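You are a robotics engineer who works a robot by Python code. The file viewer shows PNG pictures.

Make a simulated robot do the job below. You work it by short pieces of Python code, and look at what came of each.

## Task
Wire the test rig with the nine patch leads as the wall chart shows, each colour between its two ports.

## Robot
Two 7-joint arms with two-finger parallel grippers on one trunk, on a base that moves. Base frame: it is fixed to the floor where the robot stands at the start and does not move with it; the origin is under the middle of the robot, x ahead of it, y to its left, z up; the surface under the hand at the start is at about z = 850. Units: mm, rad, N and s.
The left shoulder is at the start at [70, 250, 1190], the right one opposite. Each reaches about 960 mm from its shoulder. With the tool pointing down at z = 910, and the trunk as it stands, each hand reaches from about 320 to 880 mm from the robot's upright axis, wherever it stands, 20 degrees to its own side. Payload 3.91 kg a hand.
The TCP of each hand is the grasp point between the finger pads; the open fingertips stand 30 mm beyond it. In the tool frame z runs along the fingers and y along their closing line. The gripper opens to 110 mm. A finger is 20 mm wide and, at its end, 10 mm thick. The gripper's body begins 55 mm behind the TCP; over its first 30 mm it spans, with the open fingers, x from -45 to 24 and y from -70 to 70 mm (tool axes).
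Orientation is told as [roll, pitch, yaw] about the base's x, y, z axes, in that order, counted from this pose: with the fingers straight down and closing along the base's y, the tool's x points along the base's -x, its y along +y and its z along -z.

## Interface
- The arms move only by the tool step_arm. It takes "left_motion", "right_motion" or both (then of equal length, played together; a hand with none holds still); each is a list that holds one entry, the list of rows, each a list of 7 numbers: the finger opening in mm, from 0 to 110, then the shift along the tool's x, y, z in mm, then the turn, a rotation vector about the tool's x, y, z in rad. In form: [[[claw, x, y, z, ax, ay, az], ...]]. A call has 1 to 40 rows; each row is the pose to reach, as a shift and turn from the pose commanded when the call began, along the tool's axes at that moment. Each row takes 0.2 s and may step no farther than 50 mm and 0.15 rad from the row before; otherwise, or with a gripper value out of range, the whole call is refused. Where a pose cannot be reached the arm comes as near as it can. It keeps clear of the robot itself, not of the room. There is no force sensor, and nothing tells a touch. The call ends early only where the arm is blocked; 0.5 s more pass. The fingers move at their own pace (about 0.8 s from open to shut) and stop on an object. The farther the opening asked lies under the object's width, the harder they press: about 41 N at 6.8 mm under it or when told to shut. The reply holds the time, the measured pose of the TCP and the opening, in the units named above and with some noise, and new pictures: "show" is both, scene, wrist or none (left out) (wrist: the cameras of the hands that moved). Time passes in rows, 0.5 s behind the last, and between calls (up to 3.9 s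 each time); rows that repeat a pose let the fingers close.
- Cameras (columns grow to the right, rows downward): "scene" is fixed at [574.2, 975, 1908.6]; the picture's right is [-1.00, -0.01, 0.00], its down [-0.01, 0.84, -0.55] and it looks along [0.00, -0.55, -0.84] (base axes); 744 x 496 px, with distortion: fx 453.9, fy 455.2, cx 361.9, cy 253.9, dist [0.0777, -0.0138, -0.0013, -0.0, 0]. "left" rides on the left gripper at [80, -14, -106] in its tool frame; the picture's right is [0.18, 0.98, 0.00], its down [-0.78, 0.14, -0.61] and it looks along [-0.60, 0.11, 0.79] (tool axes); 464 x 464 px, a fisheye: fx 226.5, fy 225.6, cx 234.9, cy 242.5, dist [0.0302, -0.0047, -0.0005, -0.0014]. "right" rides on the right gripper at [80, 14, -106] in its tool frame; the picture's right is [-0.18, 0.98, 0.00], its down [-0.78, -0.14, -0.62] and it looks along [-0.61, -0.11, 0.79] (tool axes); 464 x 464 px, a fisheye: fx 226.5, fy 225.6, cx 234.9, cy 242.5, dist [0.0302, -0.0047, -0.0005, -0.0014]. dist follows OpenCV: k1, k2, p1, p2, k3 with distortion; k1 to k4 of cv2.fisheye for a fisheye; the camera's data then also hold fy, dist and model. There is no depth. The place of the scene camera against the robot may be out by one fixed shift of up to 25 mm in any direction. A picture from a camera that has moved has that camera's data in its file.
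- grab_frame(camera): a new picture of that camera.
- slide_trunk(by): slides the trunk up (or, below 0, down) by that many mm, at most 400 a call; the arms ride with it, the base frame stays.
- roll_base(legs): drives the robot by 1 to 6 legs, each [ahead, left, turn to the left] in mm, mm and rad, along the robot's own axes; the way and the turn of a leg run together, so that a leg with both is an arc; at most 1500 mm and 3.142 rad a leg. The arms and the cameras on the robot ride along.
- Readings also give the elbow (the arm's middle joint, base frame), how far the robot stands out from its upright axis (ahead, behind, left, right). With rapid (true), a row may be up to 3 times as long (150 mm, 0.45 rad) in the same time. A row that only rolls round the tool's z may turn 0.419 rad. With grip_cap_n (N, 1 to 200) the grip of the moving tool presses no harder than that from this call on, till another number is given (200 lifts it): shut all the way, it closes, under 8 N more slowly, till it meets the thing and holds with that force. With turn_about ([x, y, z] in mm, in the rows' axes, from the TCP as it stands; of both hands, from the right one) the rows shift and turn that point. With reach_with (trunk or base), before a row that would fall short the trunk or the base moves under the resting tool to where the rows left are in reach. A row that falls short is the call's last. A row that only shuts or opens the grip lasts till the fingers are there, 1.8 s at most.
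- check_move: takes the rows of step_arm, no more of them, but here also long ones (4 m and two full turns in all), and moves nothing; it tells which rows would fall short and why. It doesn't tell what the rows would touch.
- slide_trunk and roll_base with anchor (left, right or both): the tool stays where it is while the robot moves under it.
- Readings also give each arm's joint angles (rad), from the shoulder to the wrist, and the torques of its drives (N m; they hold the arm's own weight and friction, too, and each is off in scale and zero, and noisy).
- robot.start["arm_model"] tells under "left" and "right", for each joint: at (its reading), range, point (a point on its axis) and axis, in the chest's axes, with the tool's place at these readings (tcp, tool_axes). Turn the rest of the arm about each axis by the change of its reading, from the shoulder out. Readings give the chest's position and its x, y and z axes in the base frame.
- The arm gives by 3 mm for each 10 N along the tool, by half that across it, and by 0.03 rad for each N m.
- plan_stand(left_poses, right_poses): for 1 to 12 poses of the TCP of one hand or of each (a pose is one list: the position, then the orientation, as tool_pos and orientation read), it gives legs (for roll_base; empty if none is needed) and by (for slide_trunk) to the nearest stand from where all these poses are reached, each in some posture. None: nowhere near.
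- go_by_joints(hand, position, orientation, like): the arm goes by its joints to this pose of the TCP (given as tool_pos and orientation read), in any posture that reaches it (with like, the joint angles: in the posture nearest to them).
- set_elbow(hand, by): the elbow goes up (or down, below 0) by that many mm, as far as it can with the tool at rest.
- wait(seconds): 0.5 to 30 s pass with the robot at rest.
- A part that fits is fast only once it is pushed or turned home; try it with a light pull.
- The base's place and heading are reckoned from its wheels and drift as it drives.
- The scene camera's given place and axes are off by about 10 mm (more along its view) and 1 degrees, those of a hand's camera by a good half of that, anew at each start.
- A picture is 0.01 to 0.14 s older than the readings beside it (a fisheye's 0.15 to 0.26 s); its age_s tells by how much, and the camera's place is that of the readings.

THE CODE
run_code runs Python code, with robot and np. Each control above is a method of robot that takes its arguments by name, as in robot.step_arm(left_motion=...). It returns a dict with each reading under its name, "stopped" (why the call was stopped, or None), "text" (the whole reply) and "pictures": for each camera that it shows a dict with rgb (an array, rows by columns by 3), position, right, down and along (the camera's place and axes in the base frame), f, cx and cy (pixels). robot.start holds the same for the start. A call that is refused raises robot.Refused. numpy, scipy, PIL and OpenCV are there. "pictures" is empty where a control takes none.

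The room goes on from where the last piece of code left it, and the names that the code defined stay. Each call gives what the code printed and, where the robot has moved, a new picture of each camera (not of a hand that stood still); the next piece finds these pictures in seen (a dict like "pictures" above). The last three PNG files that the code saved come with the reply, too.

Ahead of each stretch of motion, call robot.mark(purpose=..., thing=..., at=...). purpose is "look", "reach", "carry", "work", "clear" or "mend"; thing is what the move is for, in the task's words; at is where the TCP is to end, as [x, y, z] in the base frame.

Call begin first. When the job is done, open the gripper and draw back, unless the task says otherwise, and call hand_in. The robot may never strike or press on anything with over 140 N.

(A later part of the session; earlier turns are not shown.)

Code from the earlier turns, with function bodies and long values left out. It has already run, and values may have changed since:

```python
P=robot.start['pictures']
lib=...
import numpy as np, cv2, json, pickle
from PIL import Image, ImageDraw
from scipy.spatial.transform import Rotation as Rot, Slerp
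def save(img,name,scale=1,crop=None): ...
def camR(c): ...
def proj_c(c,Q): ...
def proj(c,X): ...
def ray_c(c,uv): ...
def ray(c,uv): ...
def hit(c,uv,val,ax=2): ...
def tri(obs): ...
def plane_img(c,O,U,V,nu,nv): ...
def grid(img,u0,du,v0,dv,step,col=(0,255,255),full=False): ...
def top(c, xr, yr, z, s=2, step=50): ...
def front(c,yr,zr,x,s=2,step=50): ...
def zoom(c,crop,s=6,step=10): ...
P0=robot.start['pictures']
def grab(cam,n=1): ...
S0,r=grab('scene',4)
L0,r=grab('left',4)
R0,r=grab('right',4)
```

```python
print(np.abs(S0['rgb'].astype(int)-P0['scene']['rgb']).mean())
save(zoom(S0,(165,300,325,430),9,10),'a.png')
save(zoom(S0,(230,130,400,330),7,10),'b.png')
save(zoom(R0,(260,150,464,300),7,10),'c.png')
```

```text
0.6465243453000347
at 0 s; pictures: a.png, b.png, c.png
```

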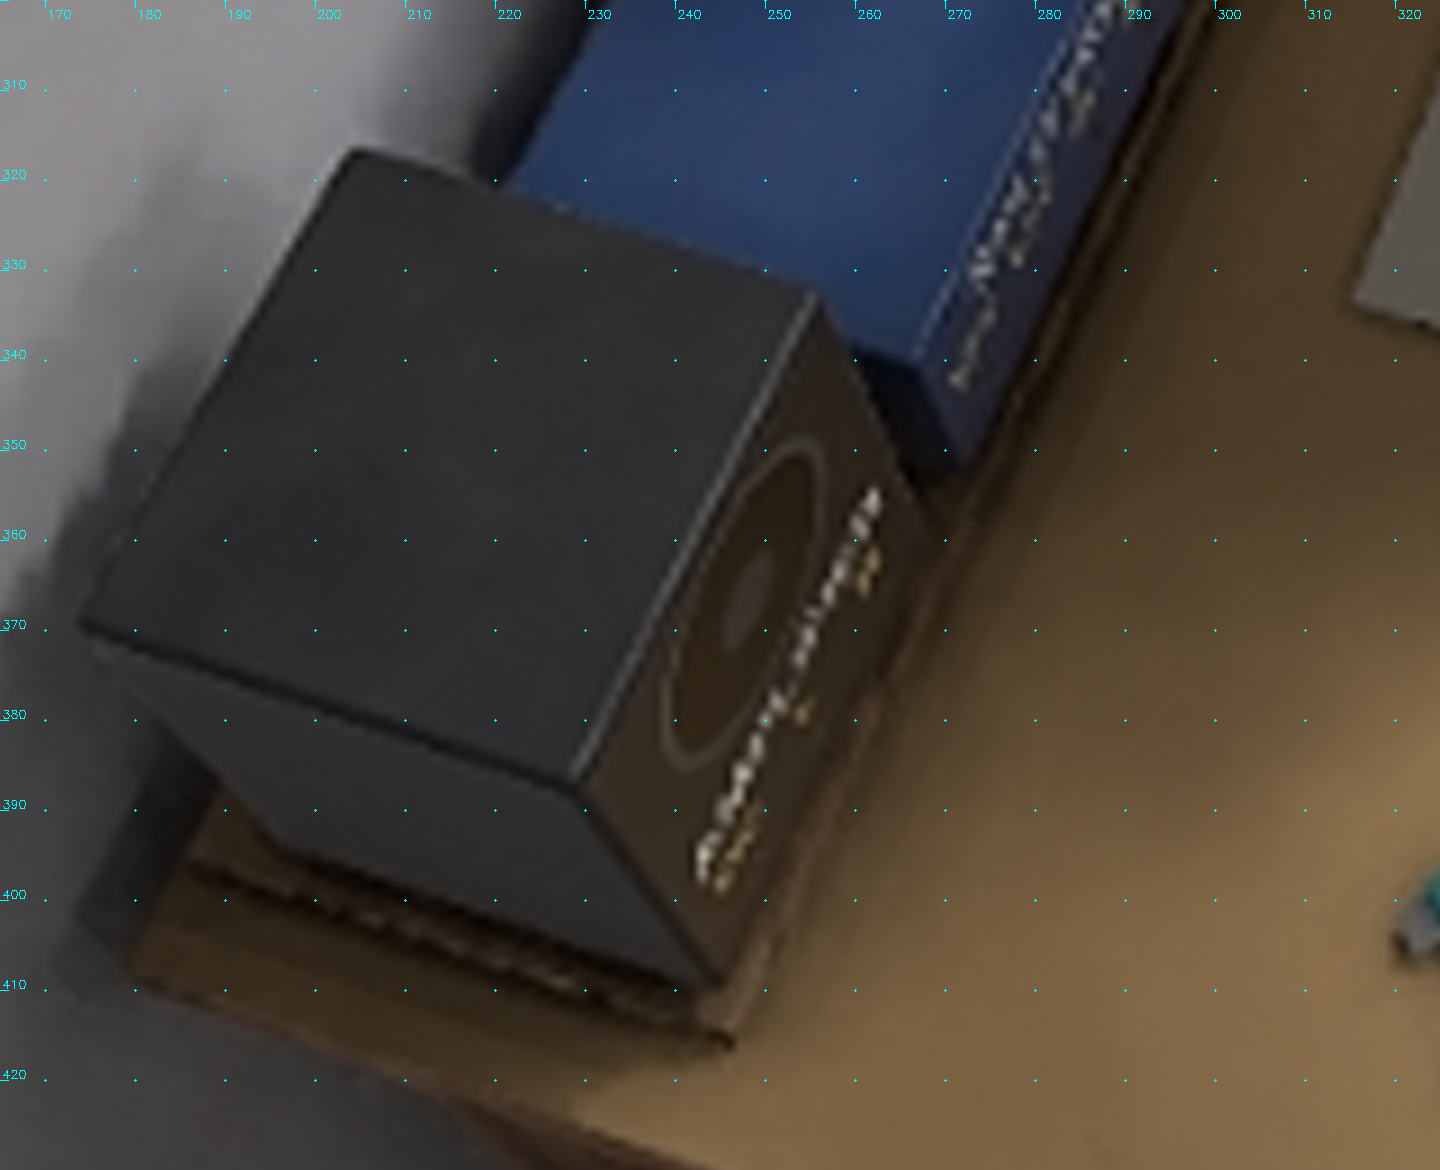

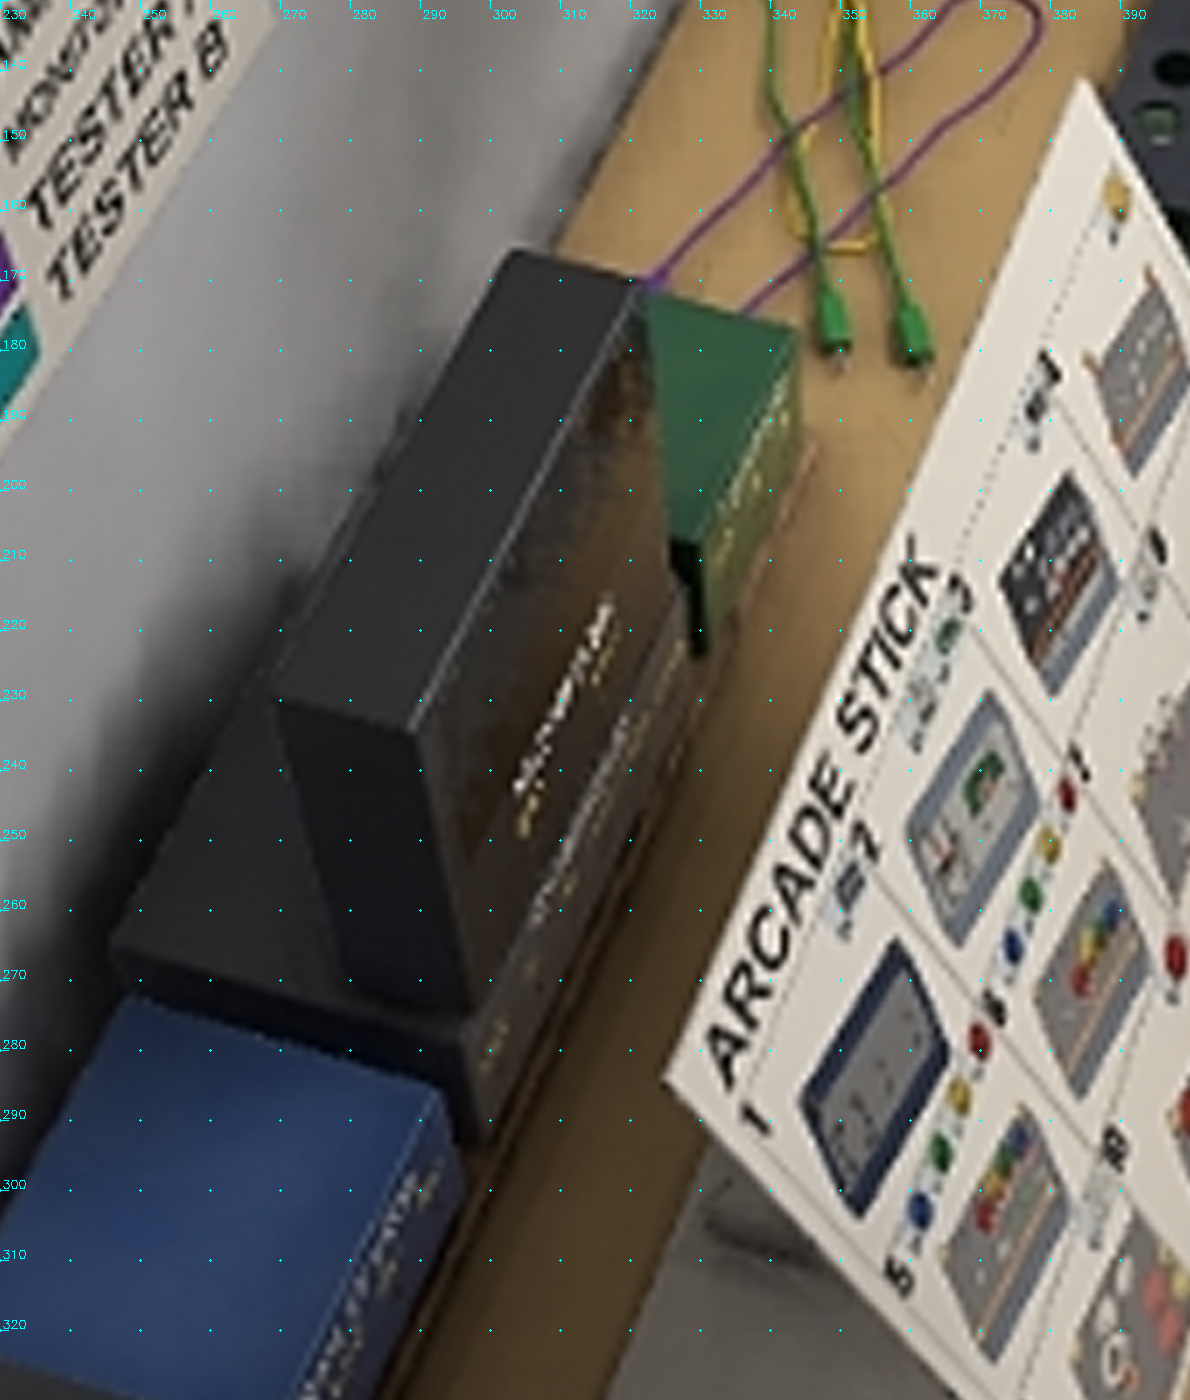

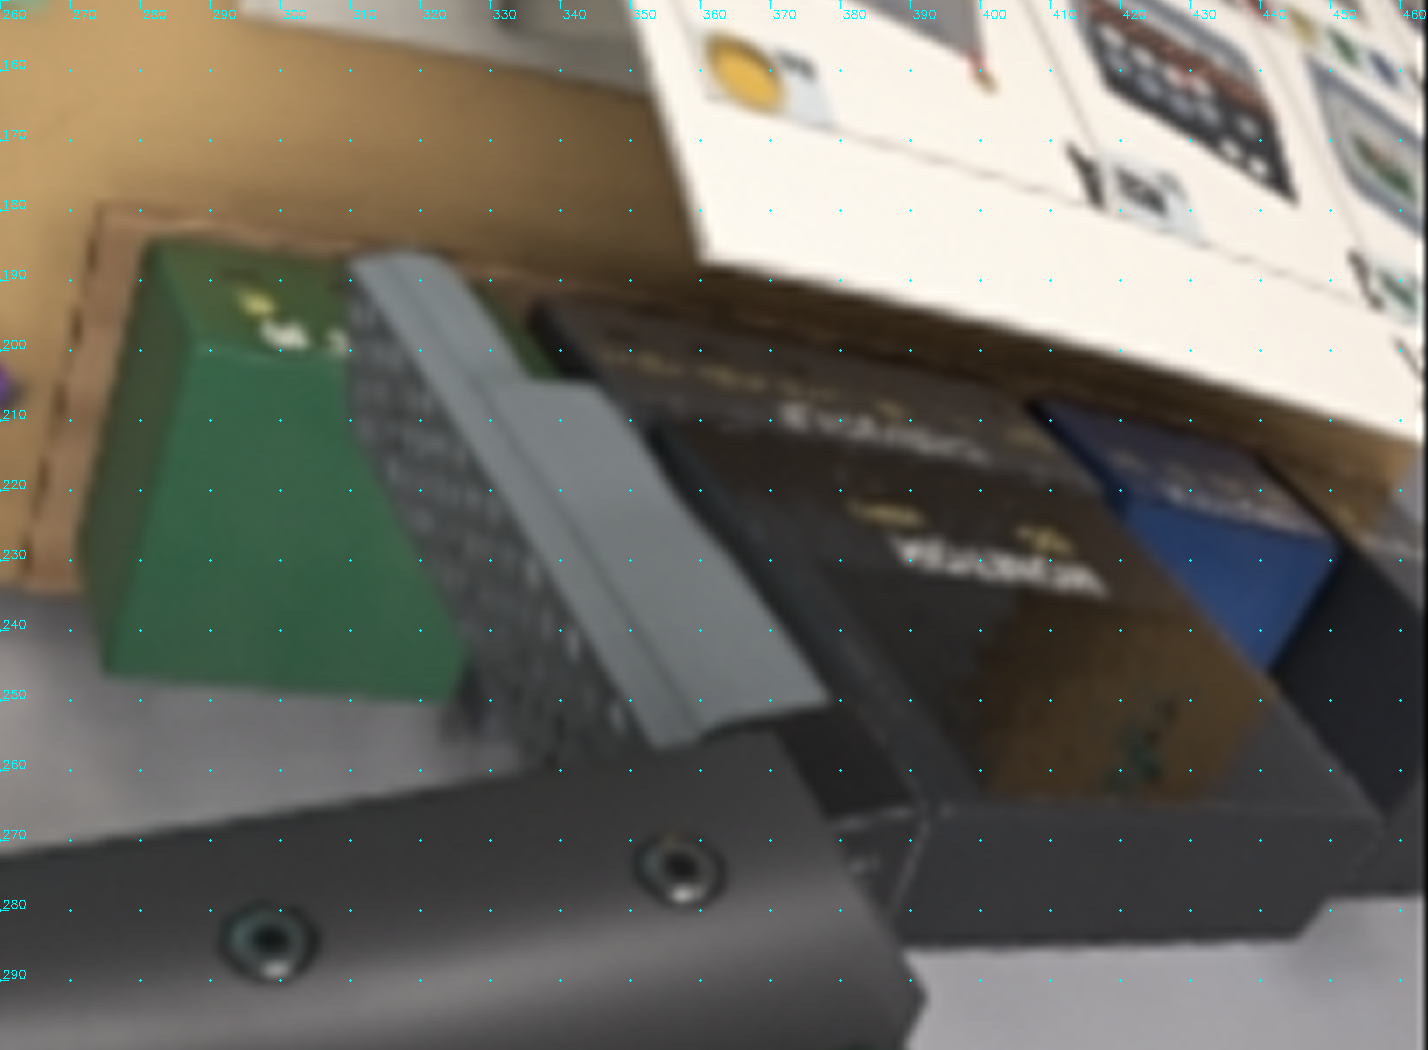

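```python
save(zoom(S0,(310,290,470,480),7,10),'a.png')
save(zoom(L0,(170,90,380,260),7,10),'b.png')
save(zoom(R0,(270,0,464,200),6,10),'c.png')
A=0.291
nU=np.array([np.cos(A),-np.sin(A),0]); nV=np.array([np.sin(A),np.cos(A),0]); nZ=np.array([0,0,1.])
B=np.array([nU,nV,nZ]).T
pts={'stand TR':[(S0,(384.5,141.5)),(R0,(360.5,187.3))],
'mon tfr':[(S0,(321,171.5)),(R0,(391.5,265.5))],
'mon tfl':[(S0,(288.5,234.5)),(R0,(457,267))],
'mon tbl':[(S0,(268,229.5)),(R0,(445,284))],
'test tfr':[(S0,(343.5,177)),(R0,(287.5,199))],
'board fr':[(S0,(346.5,193)),(R0,(275,179))],
'g1':[(S0,(349,176)),(R0,(244,184))],'g2':[(S0,(360,178)),(R0,(245.5,168))],
'stand BL':[(S0,(391,356)),(L0,(233.5,166))],
'stand BR':[(R0,(312.5,61)),(L0,(51,101))],
'spl tfl':[(S0,(266.5,340.5)),(R0,(451,227))],
'spl tfr':[(S0,(293,286)),(R0,(420,221))],
}
for k,o in pts.items():
    X,e=tri(o); print(k,X.round(0),(X@B).round(0),e)
```

```text
stand TR [ 523.  125. 1112.] [ 465.  270. 1112.] [array([0.8, 0.4]), array([-0.5,  2. ])]
mon tfr [ 674.  214. 1095.] [ 585.  399. 1095.] [array([1.8, 1.6]), array([-1.1,  3.4])]
mon tfl [ 730.  405. 1097.] [ 583.  597. 1097.] [array([4. , 2.8]), array([-1.6,  5. ])]
mon tbl [ 776.  393. 1098.] [ 631.  599. 1098.] [array([3.8, 3.1]), array([-1.6,  4.7])]
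test tfr [629.  77. 929.] [581. 255. 929.] [array([1.7, 1.1]), array([-0.7,  2.9])]
board fr [622.  66. 846.] [577. 242. 846.] [array([2.1, 1.2]), array([-0.7,  3.2])]
g1 [619.  -1. 849.] [593. 176. 849.] [array([1.2, 0.7]), array([-0.4,  1.9])]
g2 [583.   7. 850.] [557. 174. 850.] [array([1.5, 0.8]), array([-0.4,  2.4])]
stand BL [503. 574. 830.] [317. 695. 830.] [array([1.1, 1.1]), array([-1.4,  1.1])]
stand BR [376. 168. 852.] [312. 269. 852.] [array([0.1, 0.6]), array([-0.1, -0.5])]
spl tfl [784. 577. 921.] [585. 777. 921.] [array([5.4, 2.6]), array([-1.3,  4.5])]
spl tfr [741. 432. 919.] [586. 626. 919.] [array([3.4, 1.8]), array([-1. ,  3.5])]
at 0 s; pictures: a.png, b.png, c.png
```

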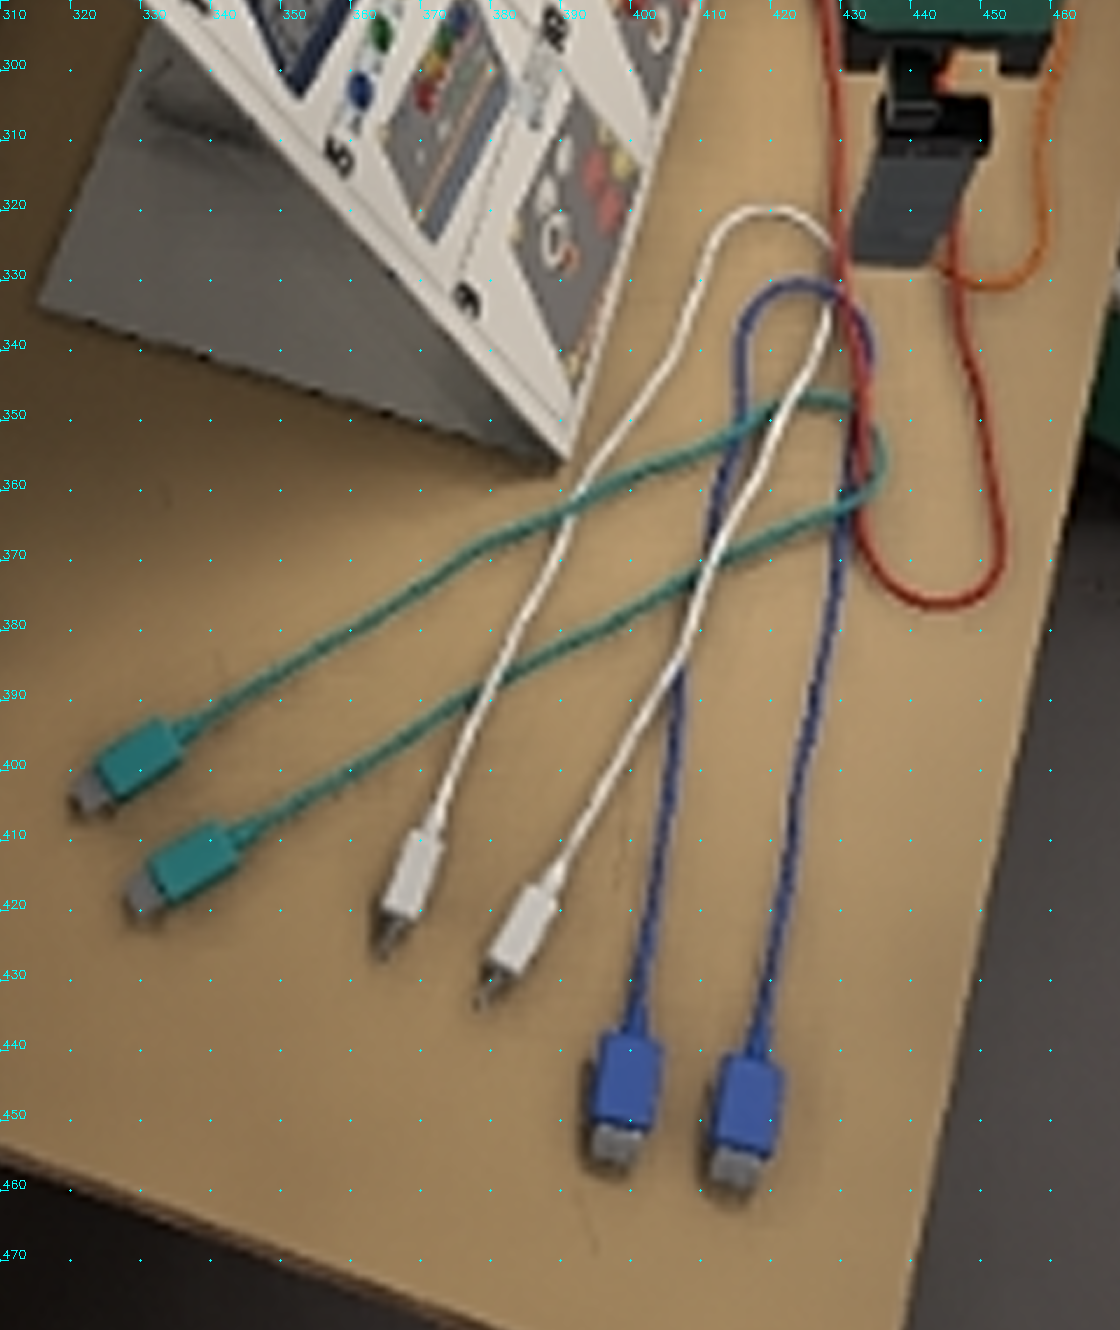

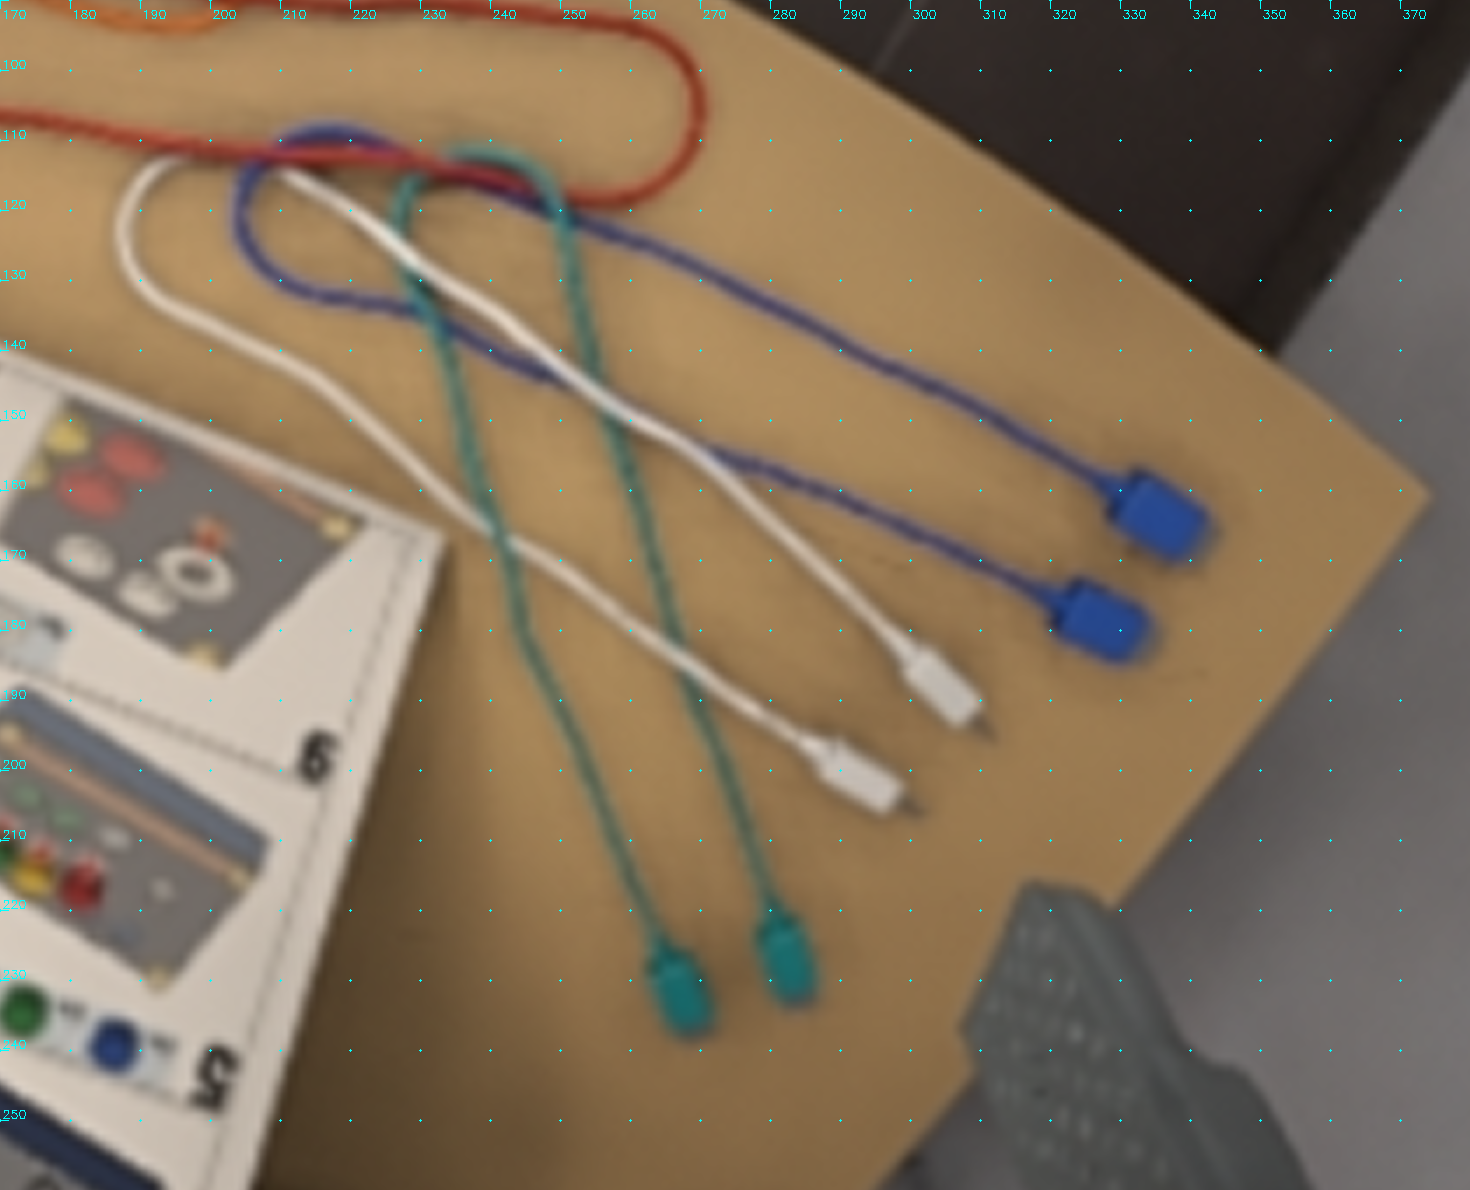

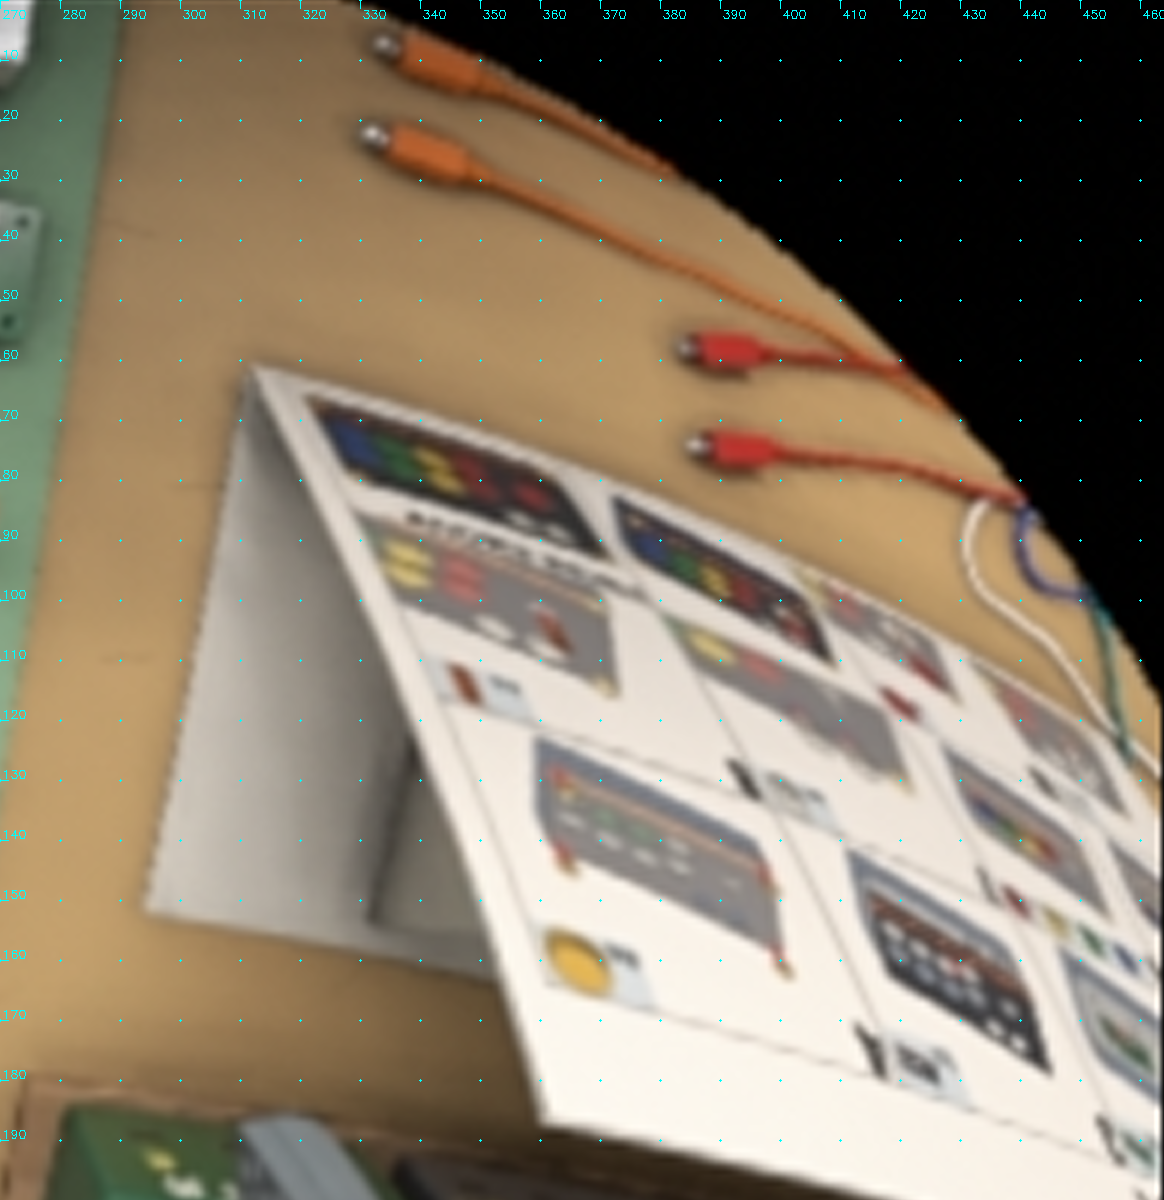

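```python
def toB(c):
    c=dict(c)
    for k in ('position','right','down','along'): c[k]=np.array(c[k])@B
    return c
Sb,Lb,Rb=toB(S0),toB(L0),toB(R0)
save(top(Sb,(0,800),(-1200,1000),850,0.8,100),'a.png')
save(top(Rb,(0,800),(-900,800),850,0.9,100),'b.png')
a=top(Lb,(-1200,900),(-200,1500),0,0.45,200); b=top(Sb,(-1200,900),(-1200,1500),0,0.45,200)
save(np.hstack([a,b]),'c.png')
```

```text
at 0 s; pictures: a.png, b.png, c.png
```

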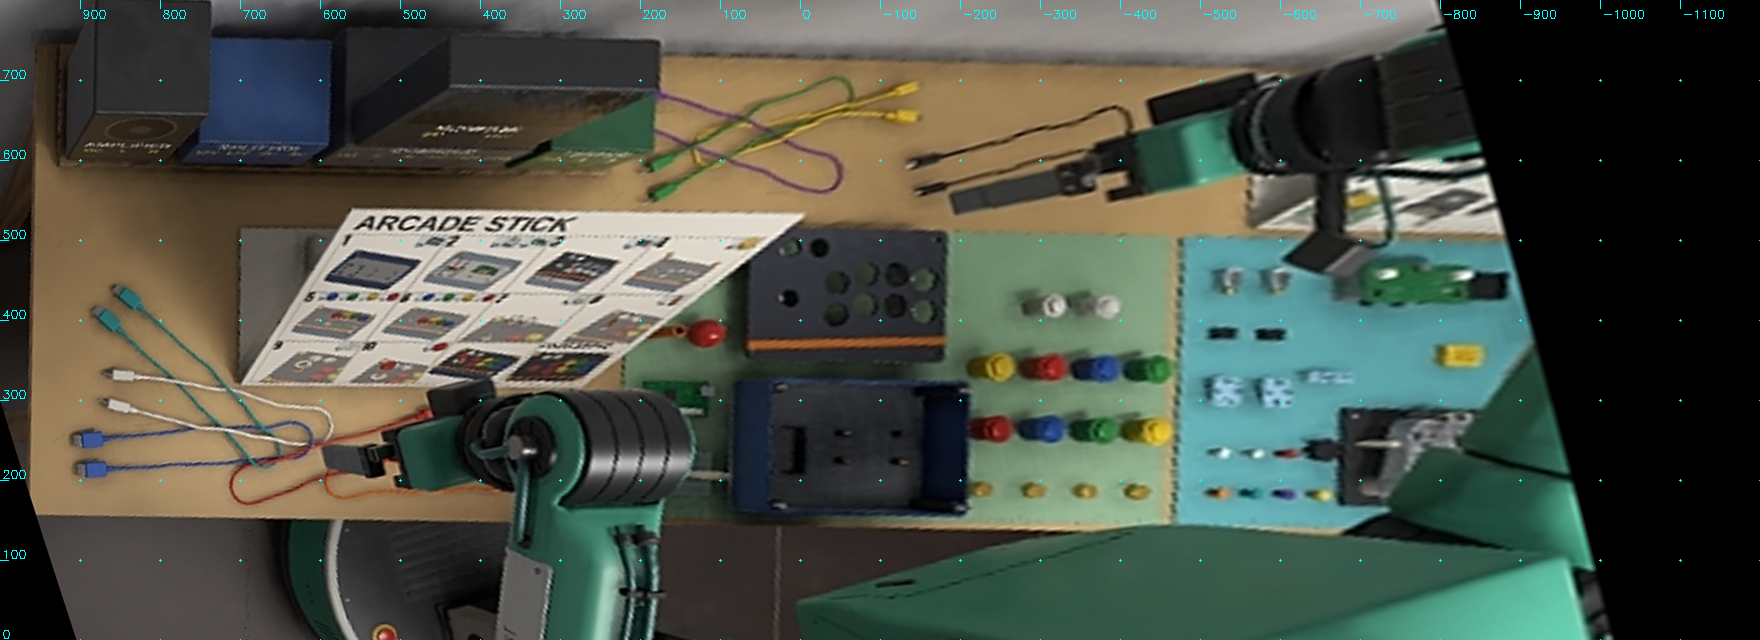

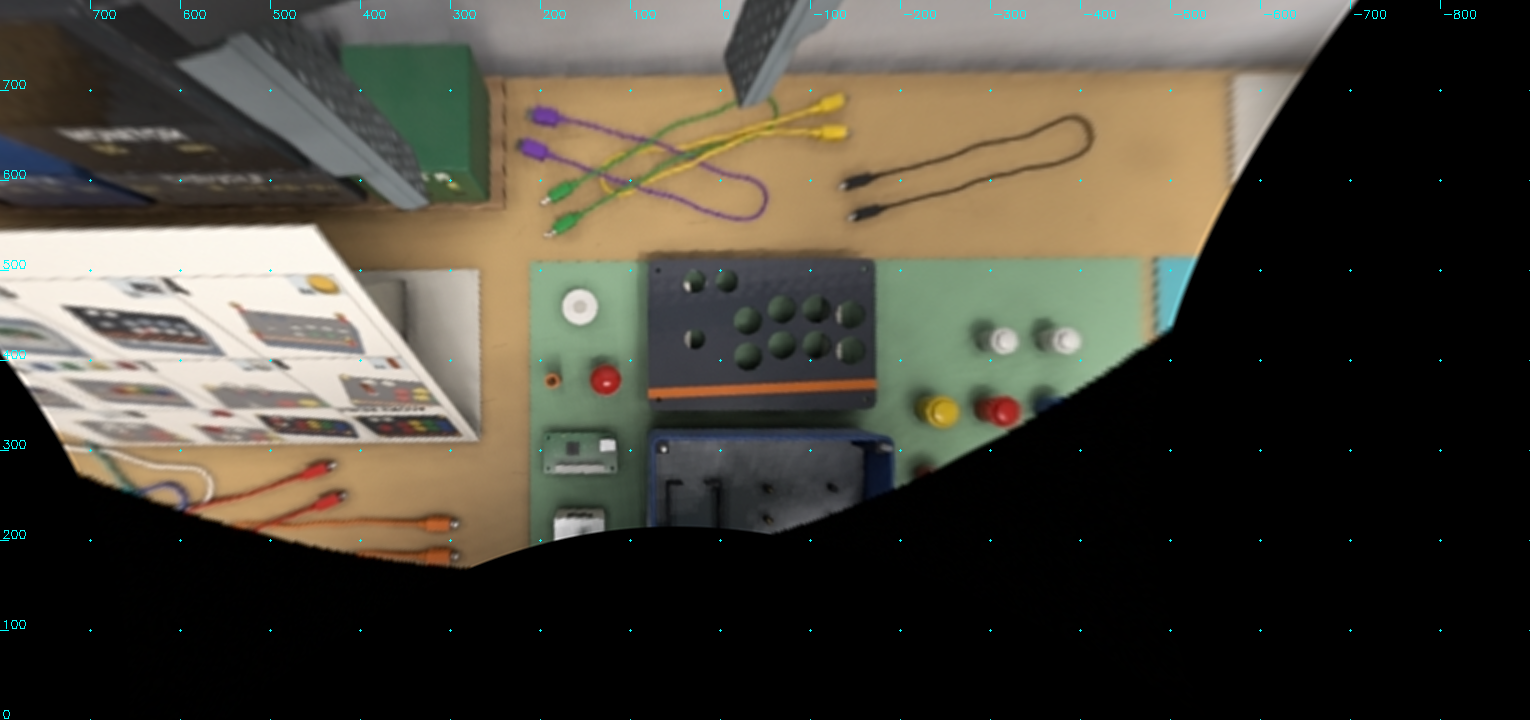

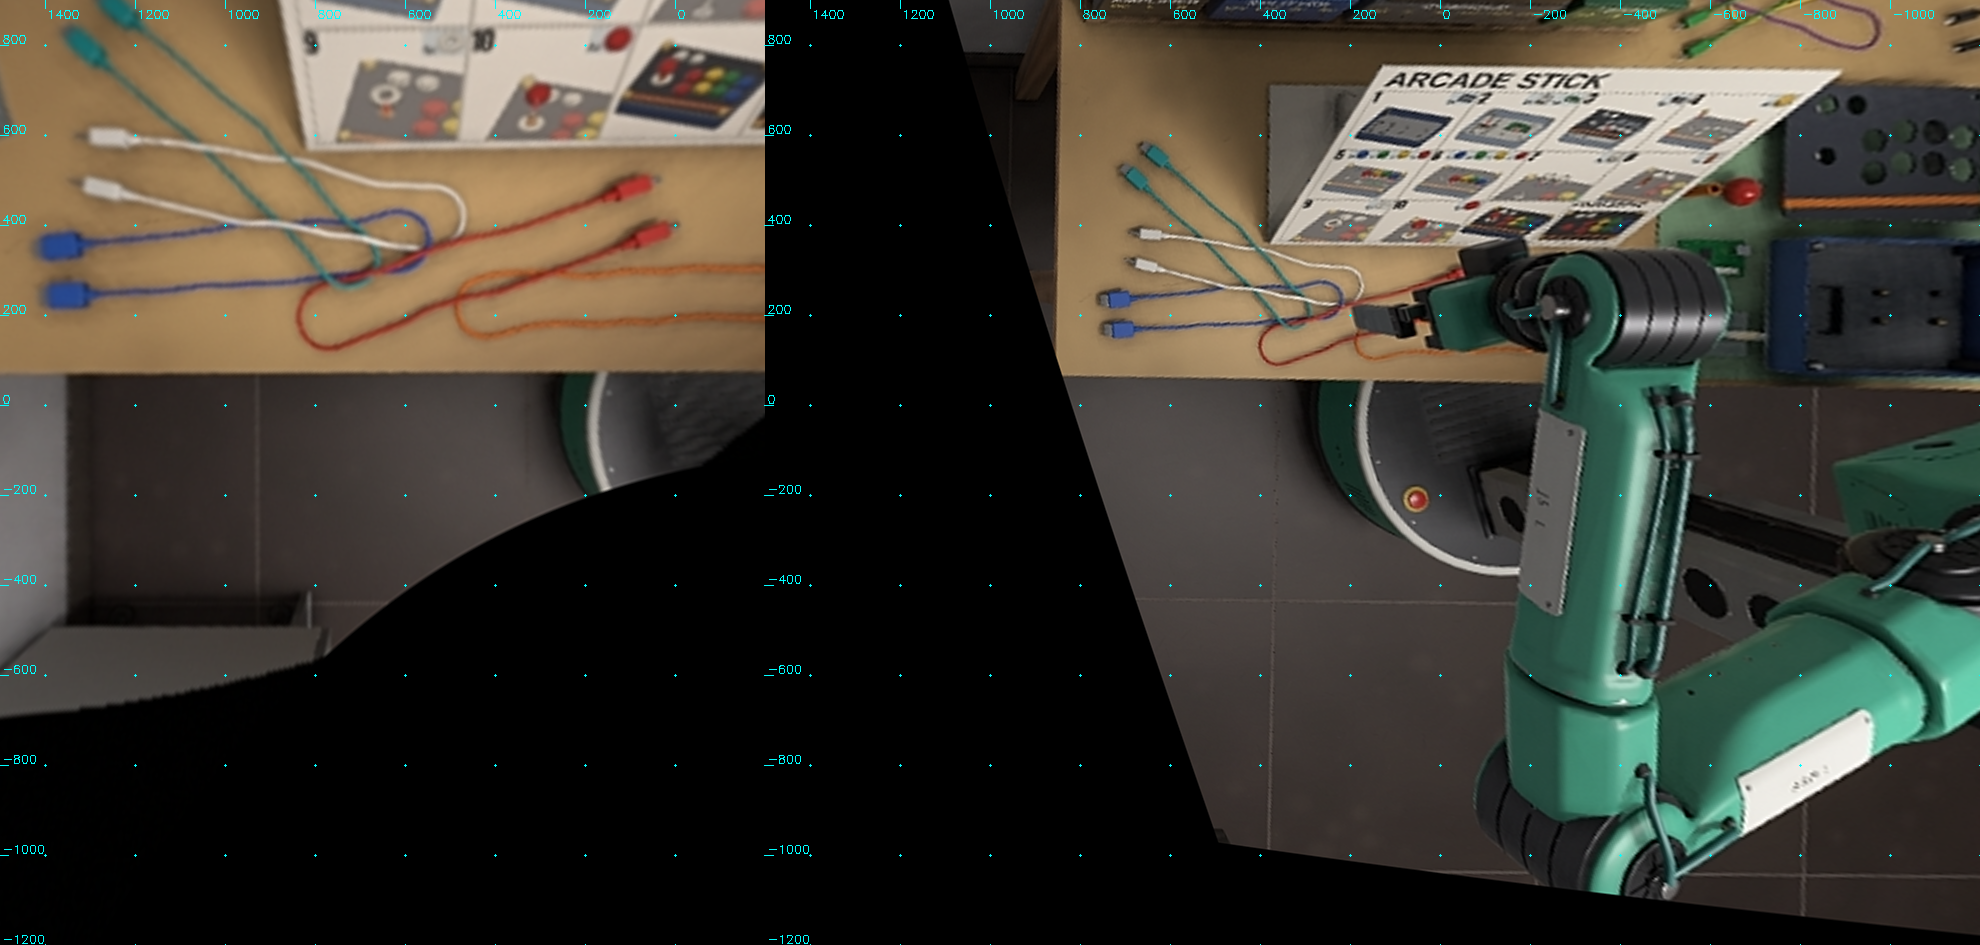

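```python
lib2=r'''
from scipy.optimize import least_squares
AM=robot.start['arm_model']
def fk(hand,q,full=False):
    m=AM[hand]; R=np.eye(3); t=np.zeros(3); pts=[]; axs=[]
    for i in range(7):
        a=np.array(m['axis'][i]); a=a/np.linalg.norm(a); p=np.array(m['point'][i])
        pts.append(R@p+t); axs.append(R@a)
        th=q[i]-m['at'][i]; K=np.array([[0,-a[2],a[1]],[a[2],0,-a[0]],[-a[1],a[0],0]])
        Ri=np.eye(3)+np.sin(th)*K+(1-np.cos(th))*K@K
        t=R@(p-Ri@p)+t; R=R@Ri
    T=np.array(m['tool_axes']).T
    P=R@np.array(m['tcp'])+t; RR=R@T
    return (P,RR,np.array(pts),np.array(axs)) if full else (P,RR)
def ik(hand,P,R,q0,it=60,null=0.05):
    rg=np.array(AM[hand]['range']); q=np.array(q0,float); mid=rg.mean(1); hw=(rg[:,1]-rg[:,0])/2
    for k in range(it):
        p,r,pts,axs=fk(hand,q,True)
        e=np.r_[(P-p)/300,Rot.from_matrix(R@r.T).as_rotvec()]
        J=np.vstack([np.cross(axs,p-pts).T/300,axs.T])
        Ji=J.T@np.linalg.inv(J@J.T+1e-3*np.eye(6))
        dq=Ji@e
        if k<it-6: dq+=(np.eye(7)-Ji@J)@(-null*((q-mid)/hw)**5*3)
        n=np.abs(dq).max()
        if n>0.3: dq*=0.3/n
        q=np.clip(q+dq,rg[:,0],rg[:,1])
    p,r=fk(hand,q)
    return q,np.linalg.norm(P-p),np.linalg.norm(Rot.from_matrix(R@r.T).as_rotvec()),np.minimum(q-rg[:,0],rg[:,1]-q)
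R0T=np.diag([-1.,1,-1])
def R_from_rpy(o): return Rot.from_euler('xyz',o).as_matrix()@R0T
def rpy_from_R(R): return Rot.from_matrix(R@R0T).as_euler('xyz')
def Rz(a): return Rot.from_rotvec([0,0,a]).as_matrix()
def Rtool(psi,th,roll=0):
    # plug direction psi (deg, from +u toward +v), tool leaning back by th
    return Rz(np.radians(psi))@Rot.from_rotvec([np.radians(roll),0,0]).as_matrix()@Rot.from_rotvec([0,-np.radians(th),0]).as_matrix()@R0T
'''
open('lib2.py','w').write(lib2); exec(lib2)
print(Rtool(0,35).round(2))
for h in('left','right'):
    p,r,pts,axs=fk(h,AM[h]['at'],True); print(h,np.linalg.norm(pts[3]-pts[1]),np.linalg.norm(pts[5]-pts[3]),np.linalg.norm(p-pts[5]))
save(zoom(R0,(340,300,464,464),7,10),'a.png')
save(zoom(S0,(140,60,290,300),6,10),'b.png')
save(zoom(R0,(20,140,290,250),7,10),'c.png')
```

```text
[[-0.82  0.    0.57]
 [ 0.    1.    0.  ]
 [-0.57  0.   -0.82]]
left 400.480473931002 370.5172870460972 190.00357891366153
right 400.4677390252553 370.4981646378292 190.00328944520933
at 0 s; pictures: a.png, b.png, c.png
```

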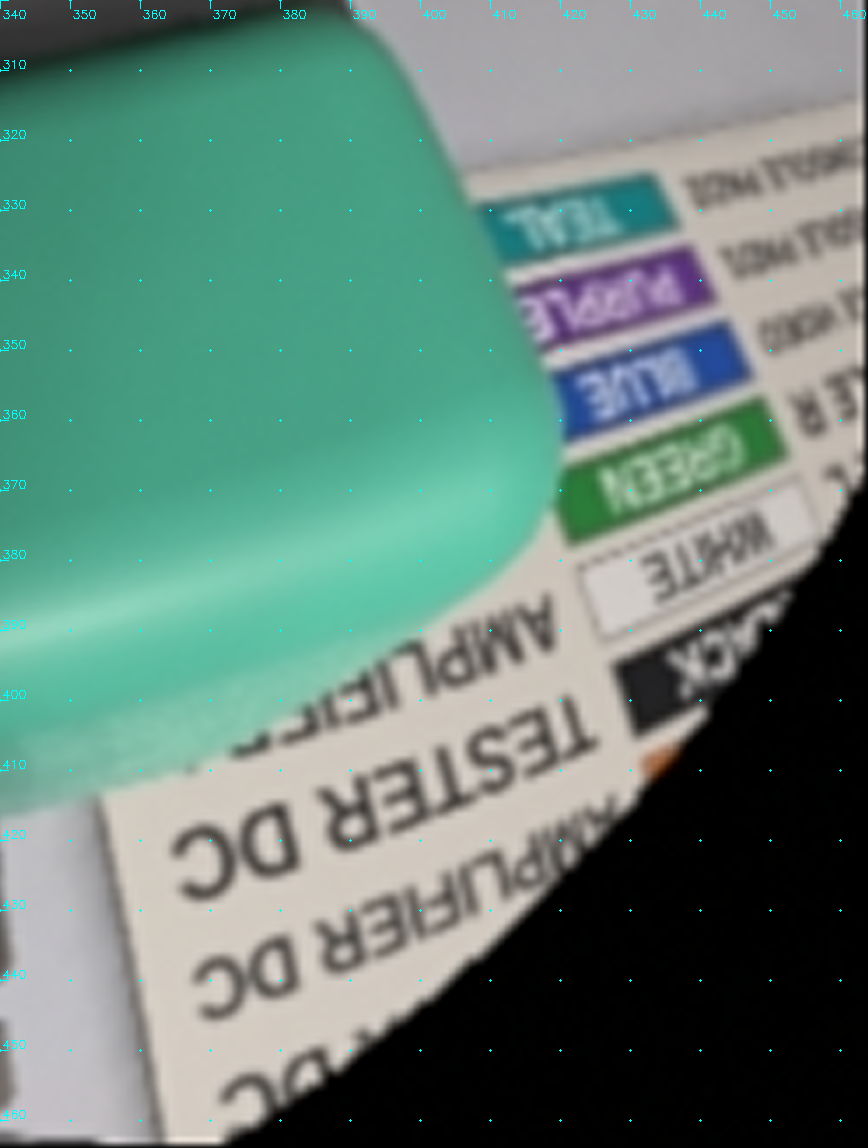

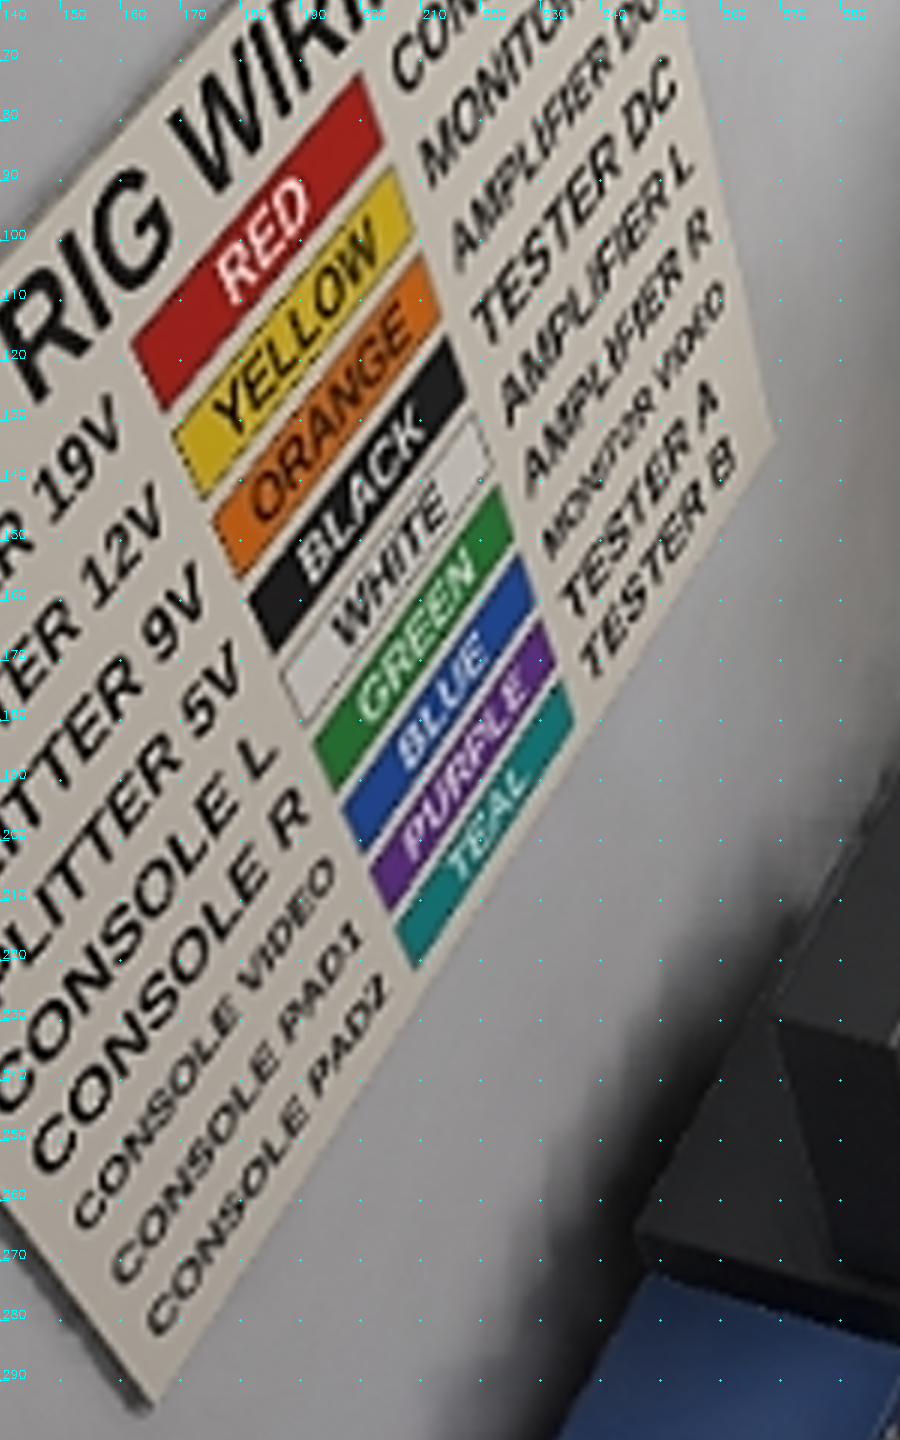

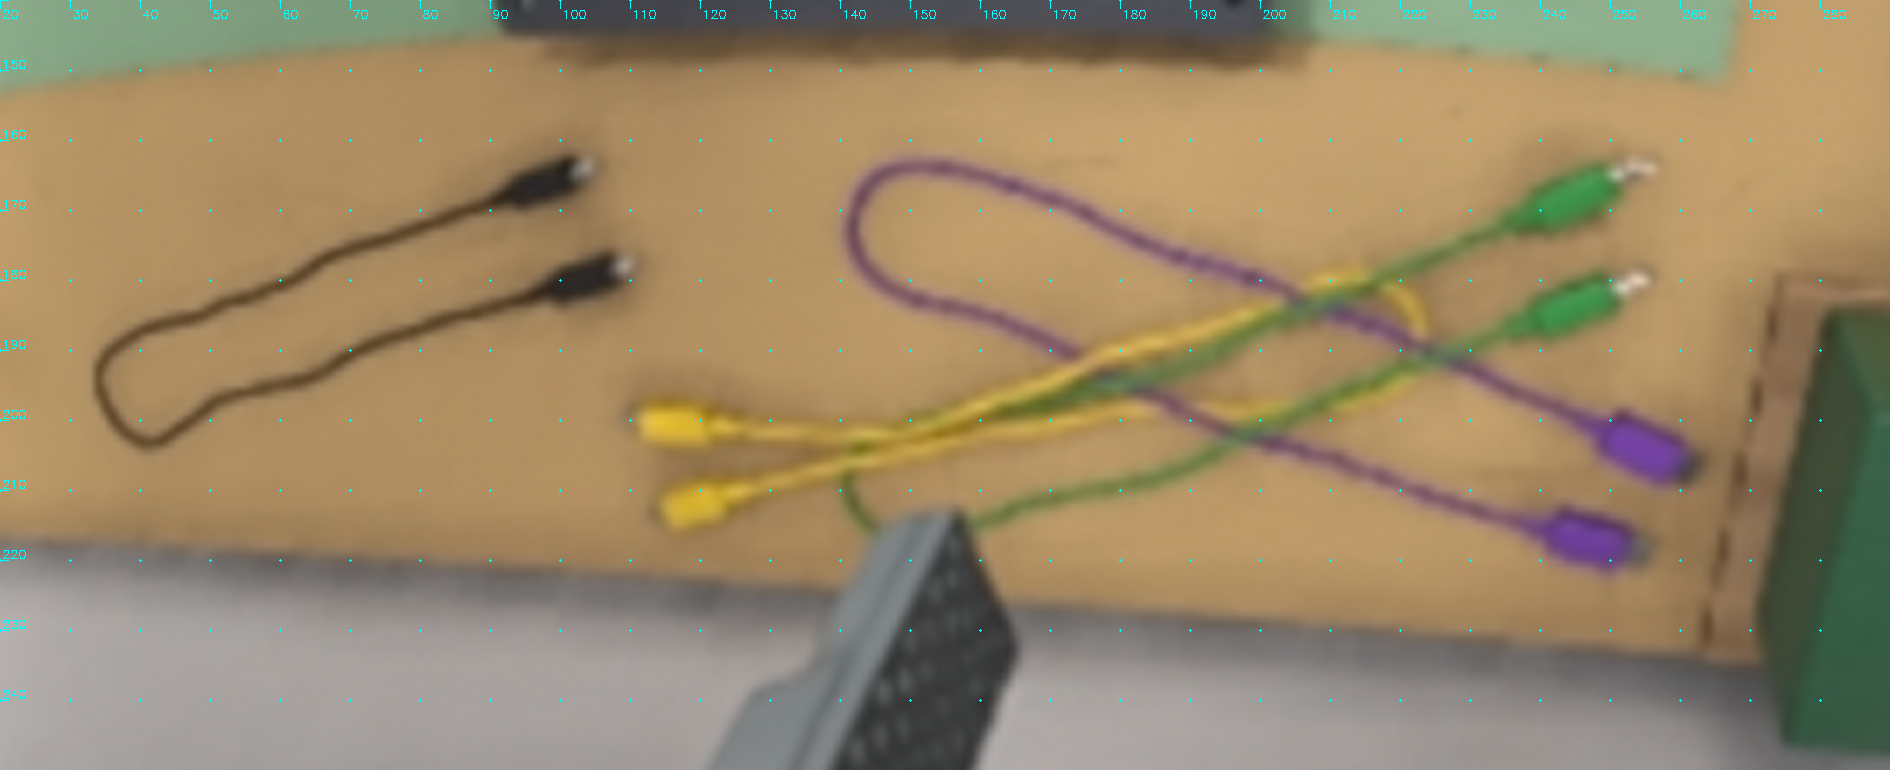

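```python
obs={'stand TR':{'S':(384.5,141.5),'R':(360.5,187.3)},
'mon tfr':{'S':(321,171.5),'R':(391.5,265.5)},
'mon tfl':{'S':(288.5,234.5),'R':(457,267)},
'mon tbl':{'S':(268,229.5),'R':(445,284)},
'test tfr':{'S':(343.5,177),'R':(287.5,199)},
'board fr':{'S':(346.5,193),'R':(275,179)},
'g1':{'S':(349,175.5),'R':(244.5,184)},'g2':{'S':(360,177.5),'R':(245.5,168)},
'stand BL':{'S':(391,356),'L':(233.5,166)},
'stand BR':{'R':(312.5,61),'L':(51,101)},
'spl tfl':{'S':(266.5,340.5),'R':(451,227)},
'spl tfr':{'S':(293,286),'R':(420,221)},
'teal1':{'S':(330,397.5),'L':(267.5,232)},'teal2':{'S':(337.8,412.5),'L':(282.7,227)},
'w1':{'S':(369,414.7),'L':(293,201.5)},'w2':{'S':(384.3,423),'L':(305,188)},
'b1':{'S':(399.5,444.3),'L':(328,178.7)},'b2':{'S':(417,447.7),'L':(336,164)},
'red1':{'R':(392.3,58),'L':(124.5,87.5)},'red2':{'R':(393.8,75),'L':(125,106.7)},
'or2':{'R':(341.5,25.8),'L':(76,61.5)},
'c teal':{'S':(209,221.5),'R':(433.5,324.7)},'c green':{'S':(191.7,183.5),'R':(452.5,365.5)},'c black':{'S':(214.5,116),'R':(430.5,405.5)},'c green2':{'S':(223,141),'R':(421.5,378)},
'y1':{'S':(361,110),'R':(116.5,200.5)},'y2':{'S':(351.5,107),'R':(119,212.3)},
}
onT=['g1','g2','teal1','teal2','w1','w2','b1','b2','red1','red2','or2','y1','y2']
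cams0={'S':Sb,'L':Lb,'R':Rb}
def pert(c,d):
    c=dict(c); R=Rot.from_rotvec(d[3:]).as_matrix()
    c['position']=c['position']+d[:3]
    for k in('right','down','along'): c[k]=R@c[k]
    return c
names=list(obs)
X0=np.array([tri([(cams0[c],uv) for c,uv in obs[n].items()])[0] for n in names])
def res(x):
    cs={k:pert(cams0[k],x[6*i:6*i+6]) for i,k in enumerate('SLR')}
    X=x[19:].reshape(-1,3); r=[]
    for n,p in zip(names,X):
        for c,uv in obs[n].items(): r+=list((proj(cs[c],p)[0]-uv)/0.7)
        if n in onT: r.append((p[2]-x[18]-10)/1.5)
        if n in('stand BL','stand BR'): r.append((p[2]-x[18]-3)/2)
    r+=list(x[:3]/18)+list(x[3:6]/0.015)
    for i in(1,2): r+=list(x[6*i:6*i+3]/4)+list(x[6*i+3:6*i+6]/0.008)
    r.append((x[18]-850)/5)
    return np.array(r)
s=least_squares(res,np.r_[np.zeros(18),850,X0.ravel()],loss='soft_l1')
print(s.cost,s.x[:18].reshape(3,6).round(3),s.x[18])
for n,p in zip(names,s.x[19:].reshape(-1,3)): print(n,p.round(0))
Sc=pert(Sb,s.x[:6]); Lc=pert(Lb,s.x[6:12]); Rc=pert(Rb,s.x[12:18])
print('chart corners'); print(hit(Sc,[(165,295),(269.5,133),(76,174)],s.x[19:].reshape(-1,3)[21][0],0).round(0))
print('bench back edge',hit(Rc,[(20,217),(140,223.5),(262,233)],s.x[18]).round(0), hit(Sc,[(179,408),(310,165)],s.x[18]).round(0))
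print('front', hit(Lc,[(374,160.5),(280,90),(100,28)],s.x[18]).round(0))
print('stand top left',hit(Sc,[(325,284)],s.x[21]).round(0),'base back',hit(Sc,[(315.5,333.5)],s.x[18]).round(0),hit(Rc,[(294,151.7)],s.x[18]).round(0))
```

```text
9.468684514338022 [[ 1.6820e+00  7.4200e-01 -1.4212e+01 -1.2000e-02  2.1000e-02  1.7000e-02]
 [ 1.6900e-01 -4.3900e-01 -5.8700e-01  6.0000e-03  1.0000e-03  2.0000e-03]
 [-2.5200e-01  4.0200e-01  3.0120e+00  1.3000e-02 -2.0000e-03 -6.0000e-03]] 847.8288671884711
stand TR [ 465.  274. 1113.]
mon tfr [ 582.  404. 1097.]
mon tfl [ 579.  602. 1102.]
mon tbl [ 626.  604. 1102.]
test tfr [577. 259. 932.]
board fr [571. 247. 852.]
g1 [587. 182. 858.]
g2 [551. 180. 858.]
stand BL [306. 695. 852.]
stand BR [312. 276. 852.]
spl tfl [577. 779. 931.]
spl tfr [578. 629. 927.]
teal1 [409. 833. 858.]
teal2 [381. 858. 858.]
w1 [315. 841. 858.]
w2 [277. 846. 857.]
b1 [234. 877. 858.]
b2 [198. 872. 858.]
red1 [244. 445. 858.]
red2 [279. 458. 857.]
or2 [220. 321. 858.]
c teal [ 733.  646. 1135.]
c green [ 735.  646. 1249.]
c black [ 735.  526. 1309.]
c green2 [ 733.  526. 1249.]
y1 [ 647. -116.  858.]
y2 [ 681. -116.  858.]
chart corners
[[ 733.  819. 1123.]
 [ 733.  351. 1122.]
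 [ 733.  820. 1447.]]
bench back edge [[ 718. -515.  848.]
 [ 717.  -67.  848.]
 [ 718.  244.  848.]] [[718. 953. 848.]
 [720. 173. 848.]]
front [[142. 949. 848.]
 [137. 701. 848.]
 [145. 342. 848.]]
stand top left [[ 461.  696. 1113.]] base back [[498. 697. 848.]] [[504. 276. 848.]]
at 0 s; pictures: none, as the robot has not moved
```

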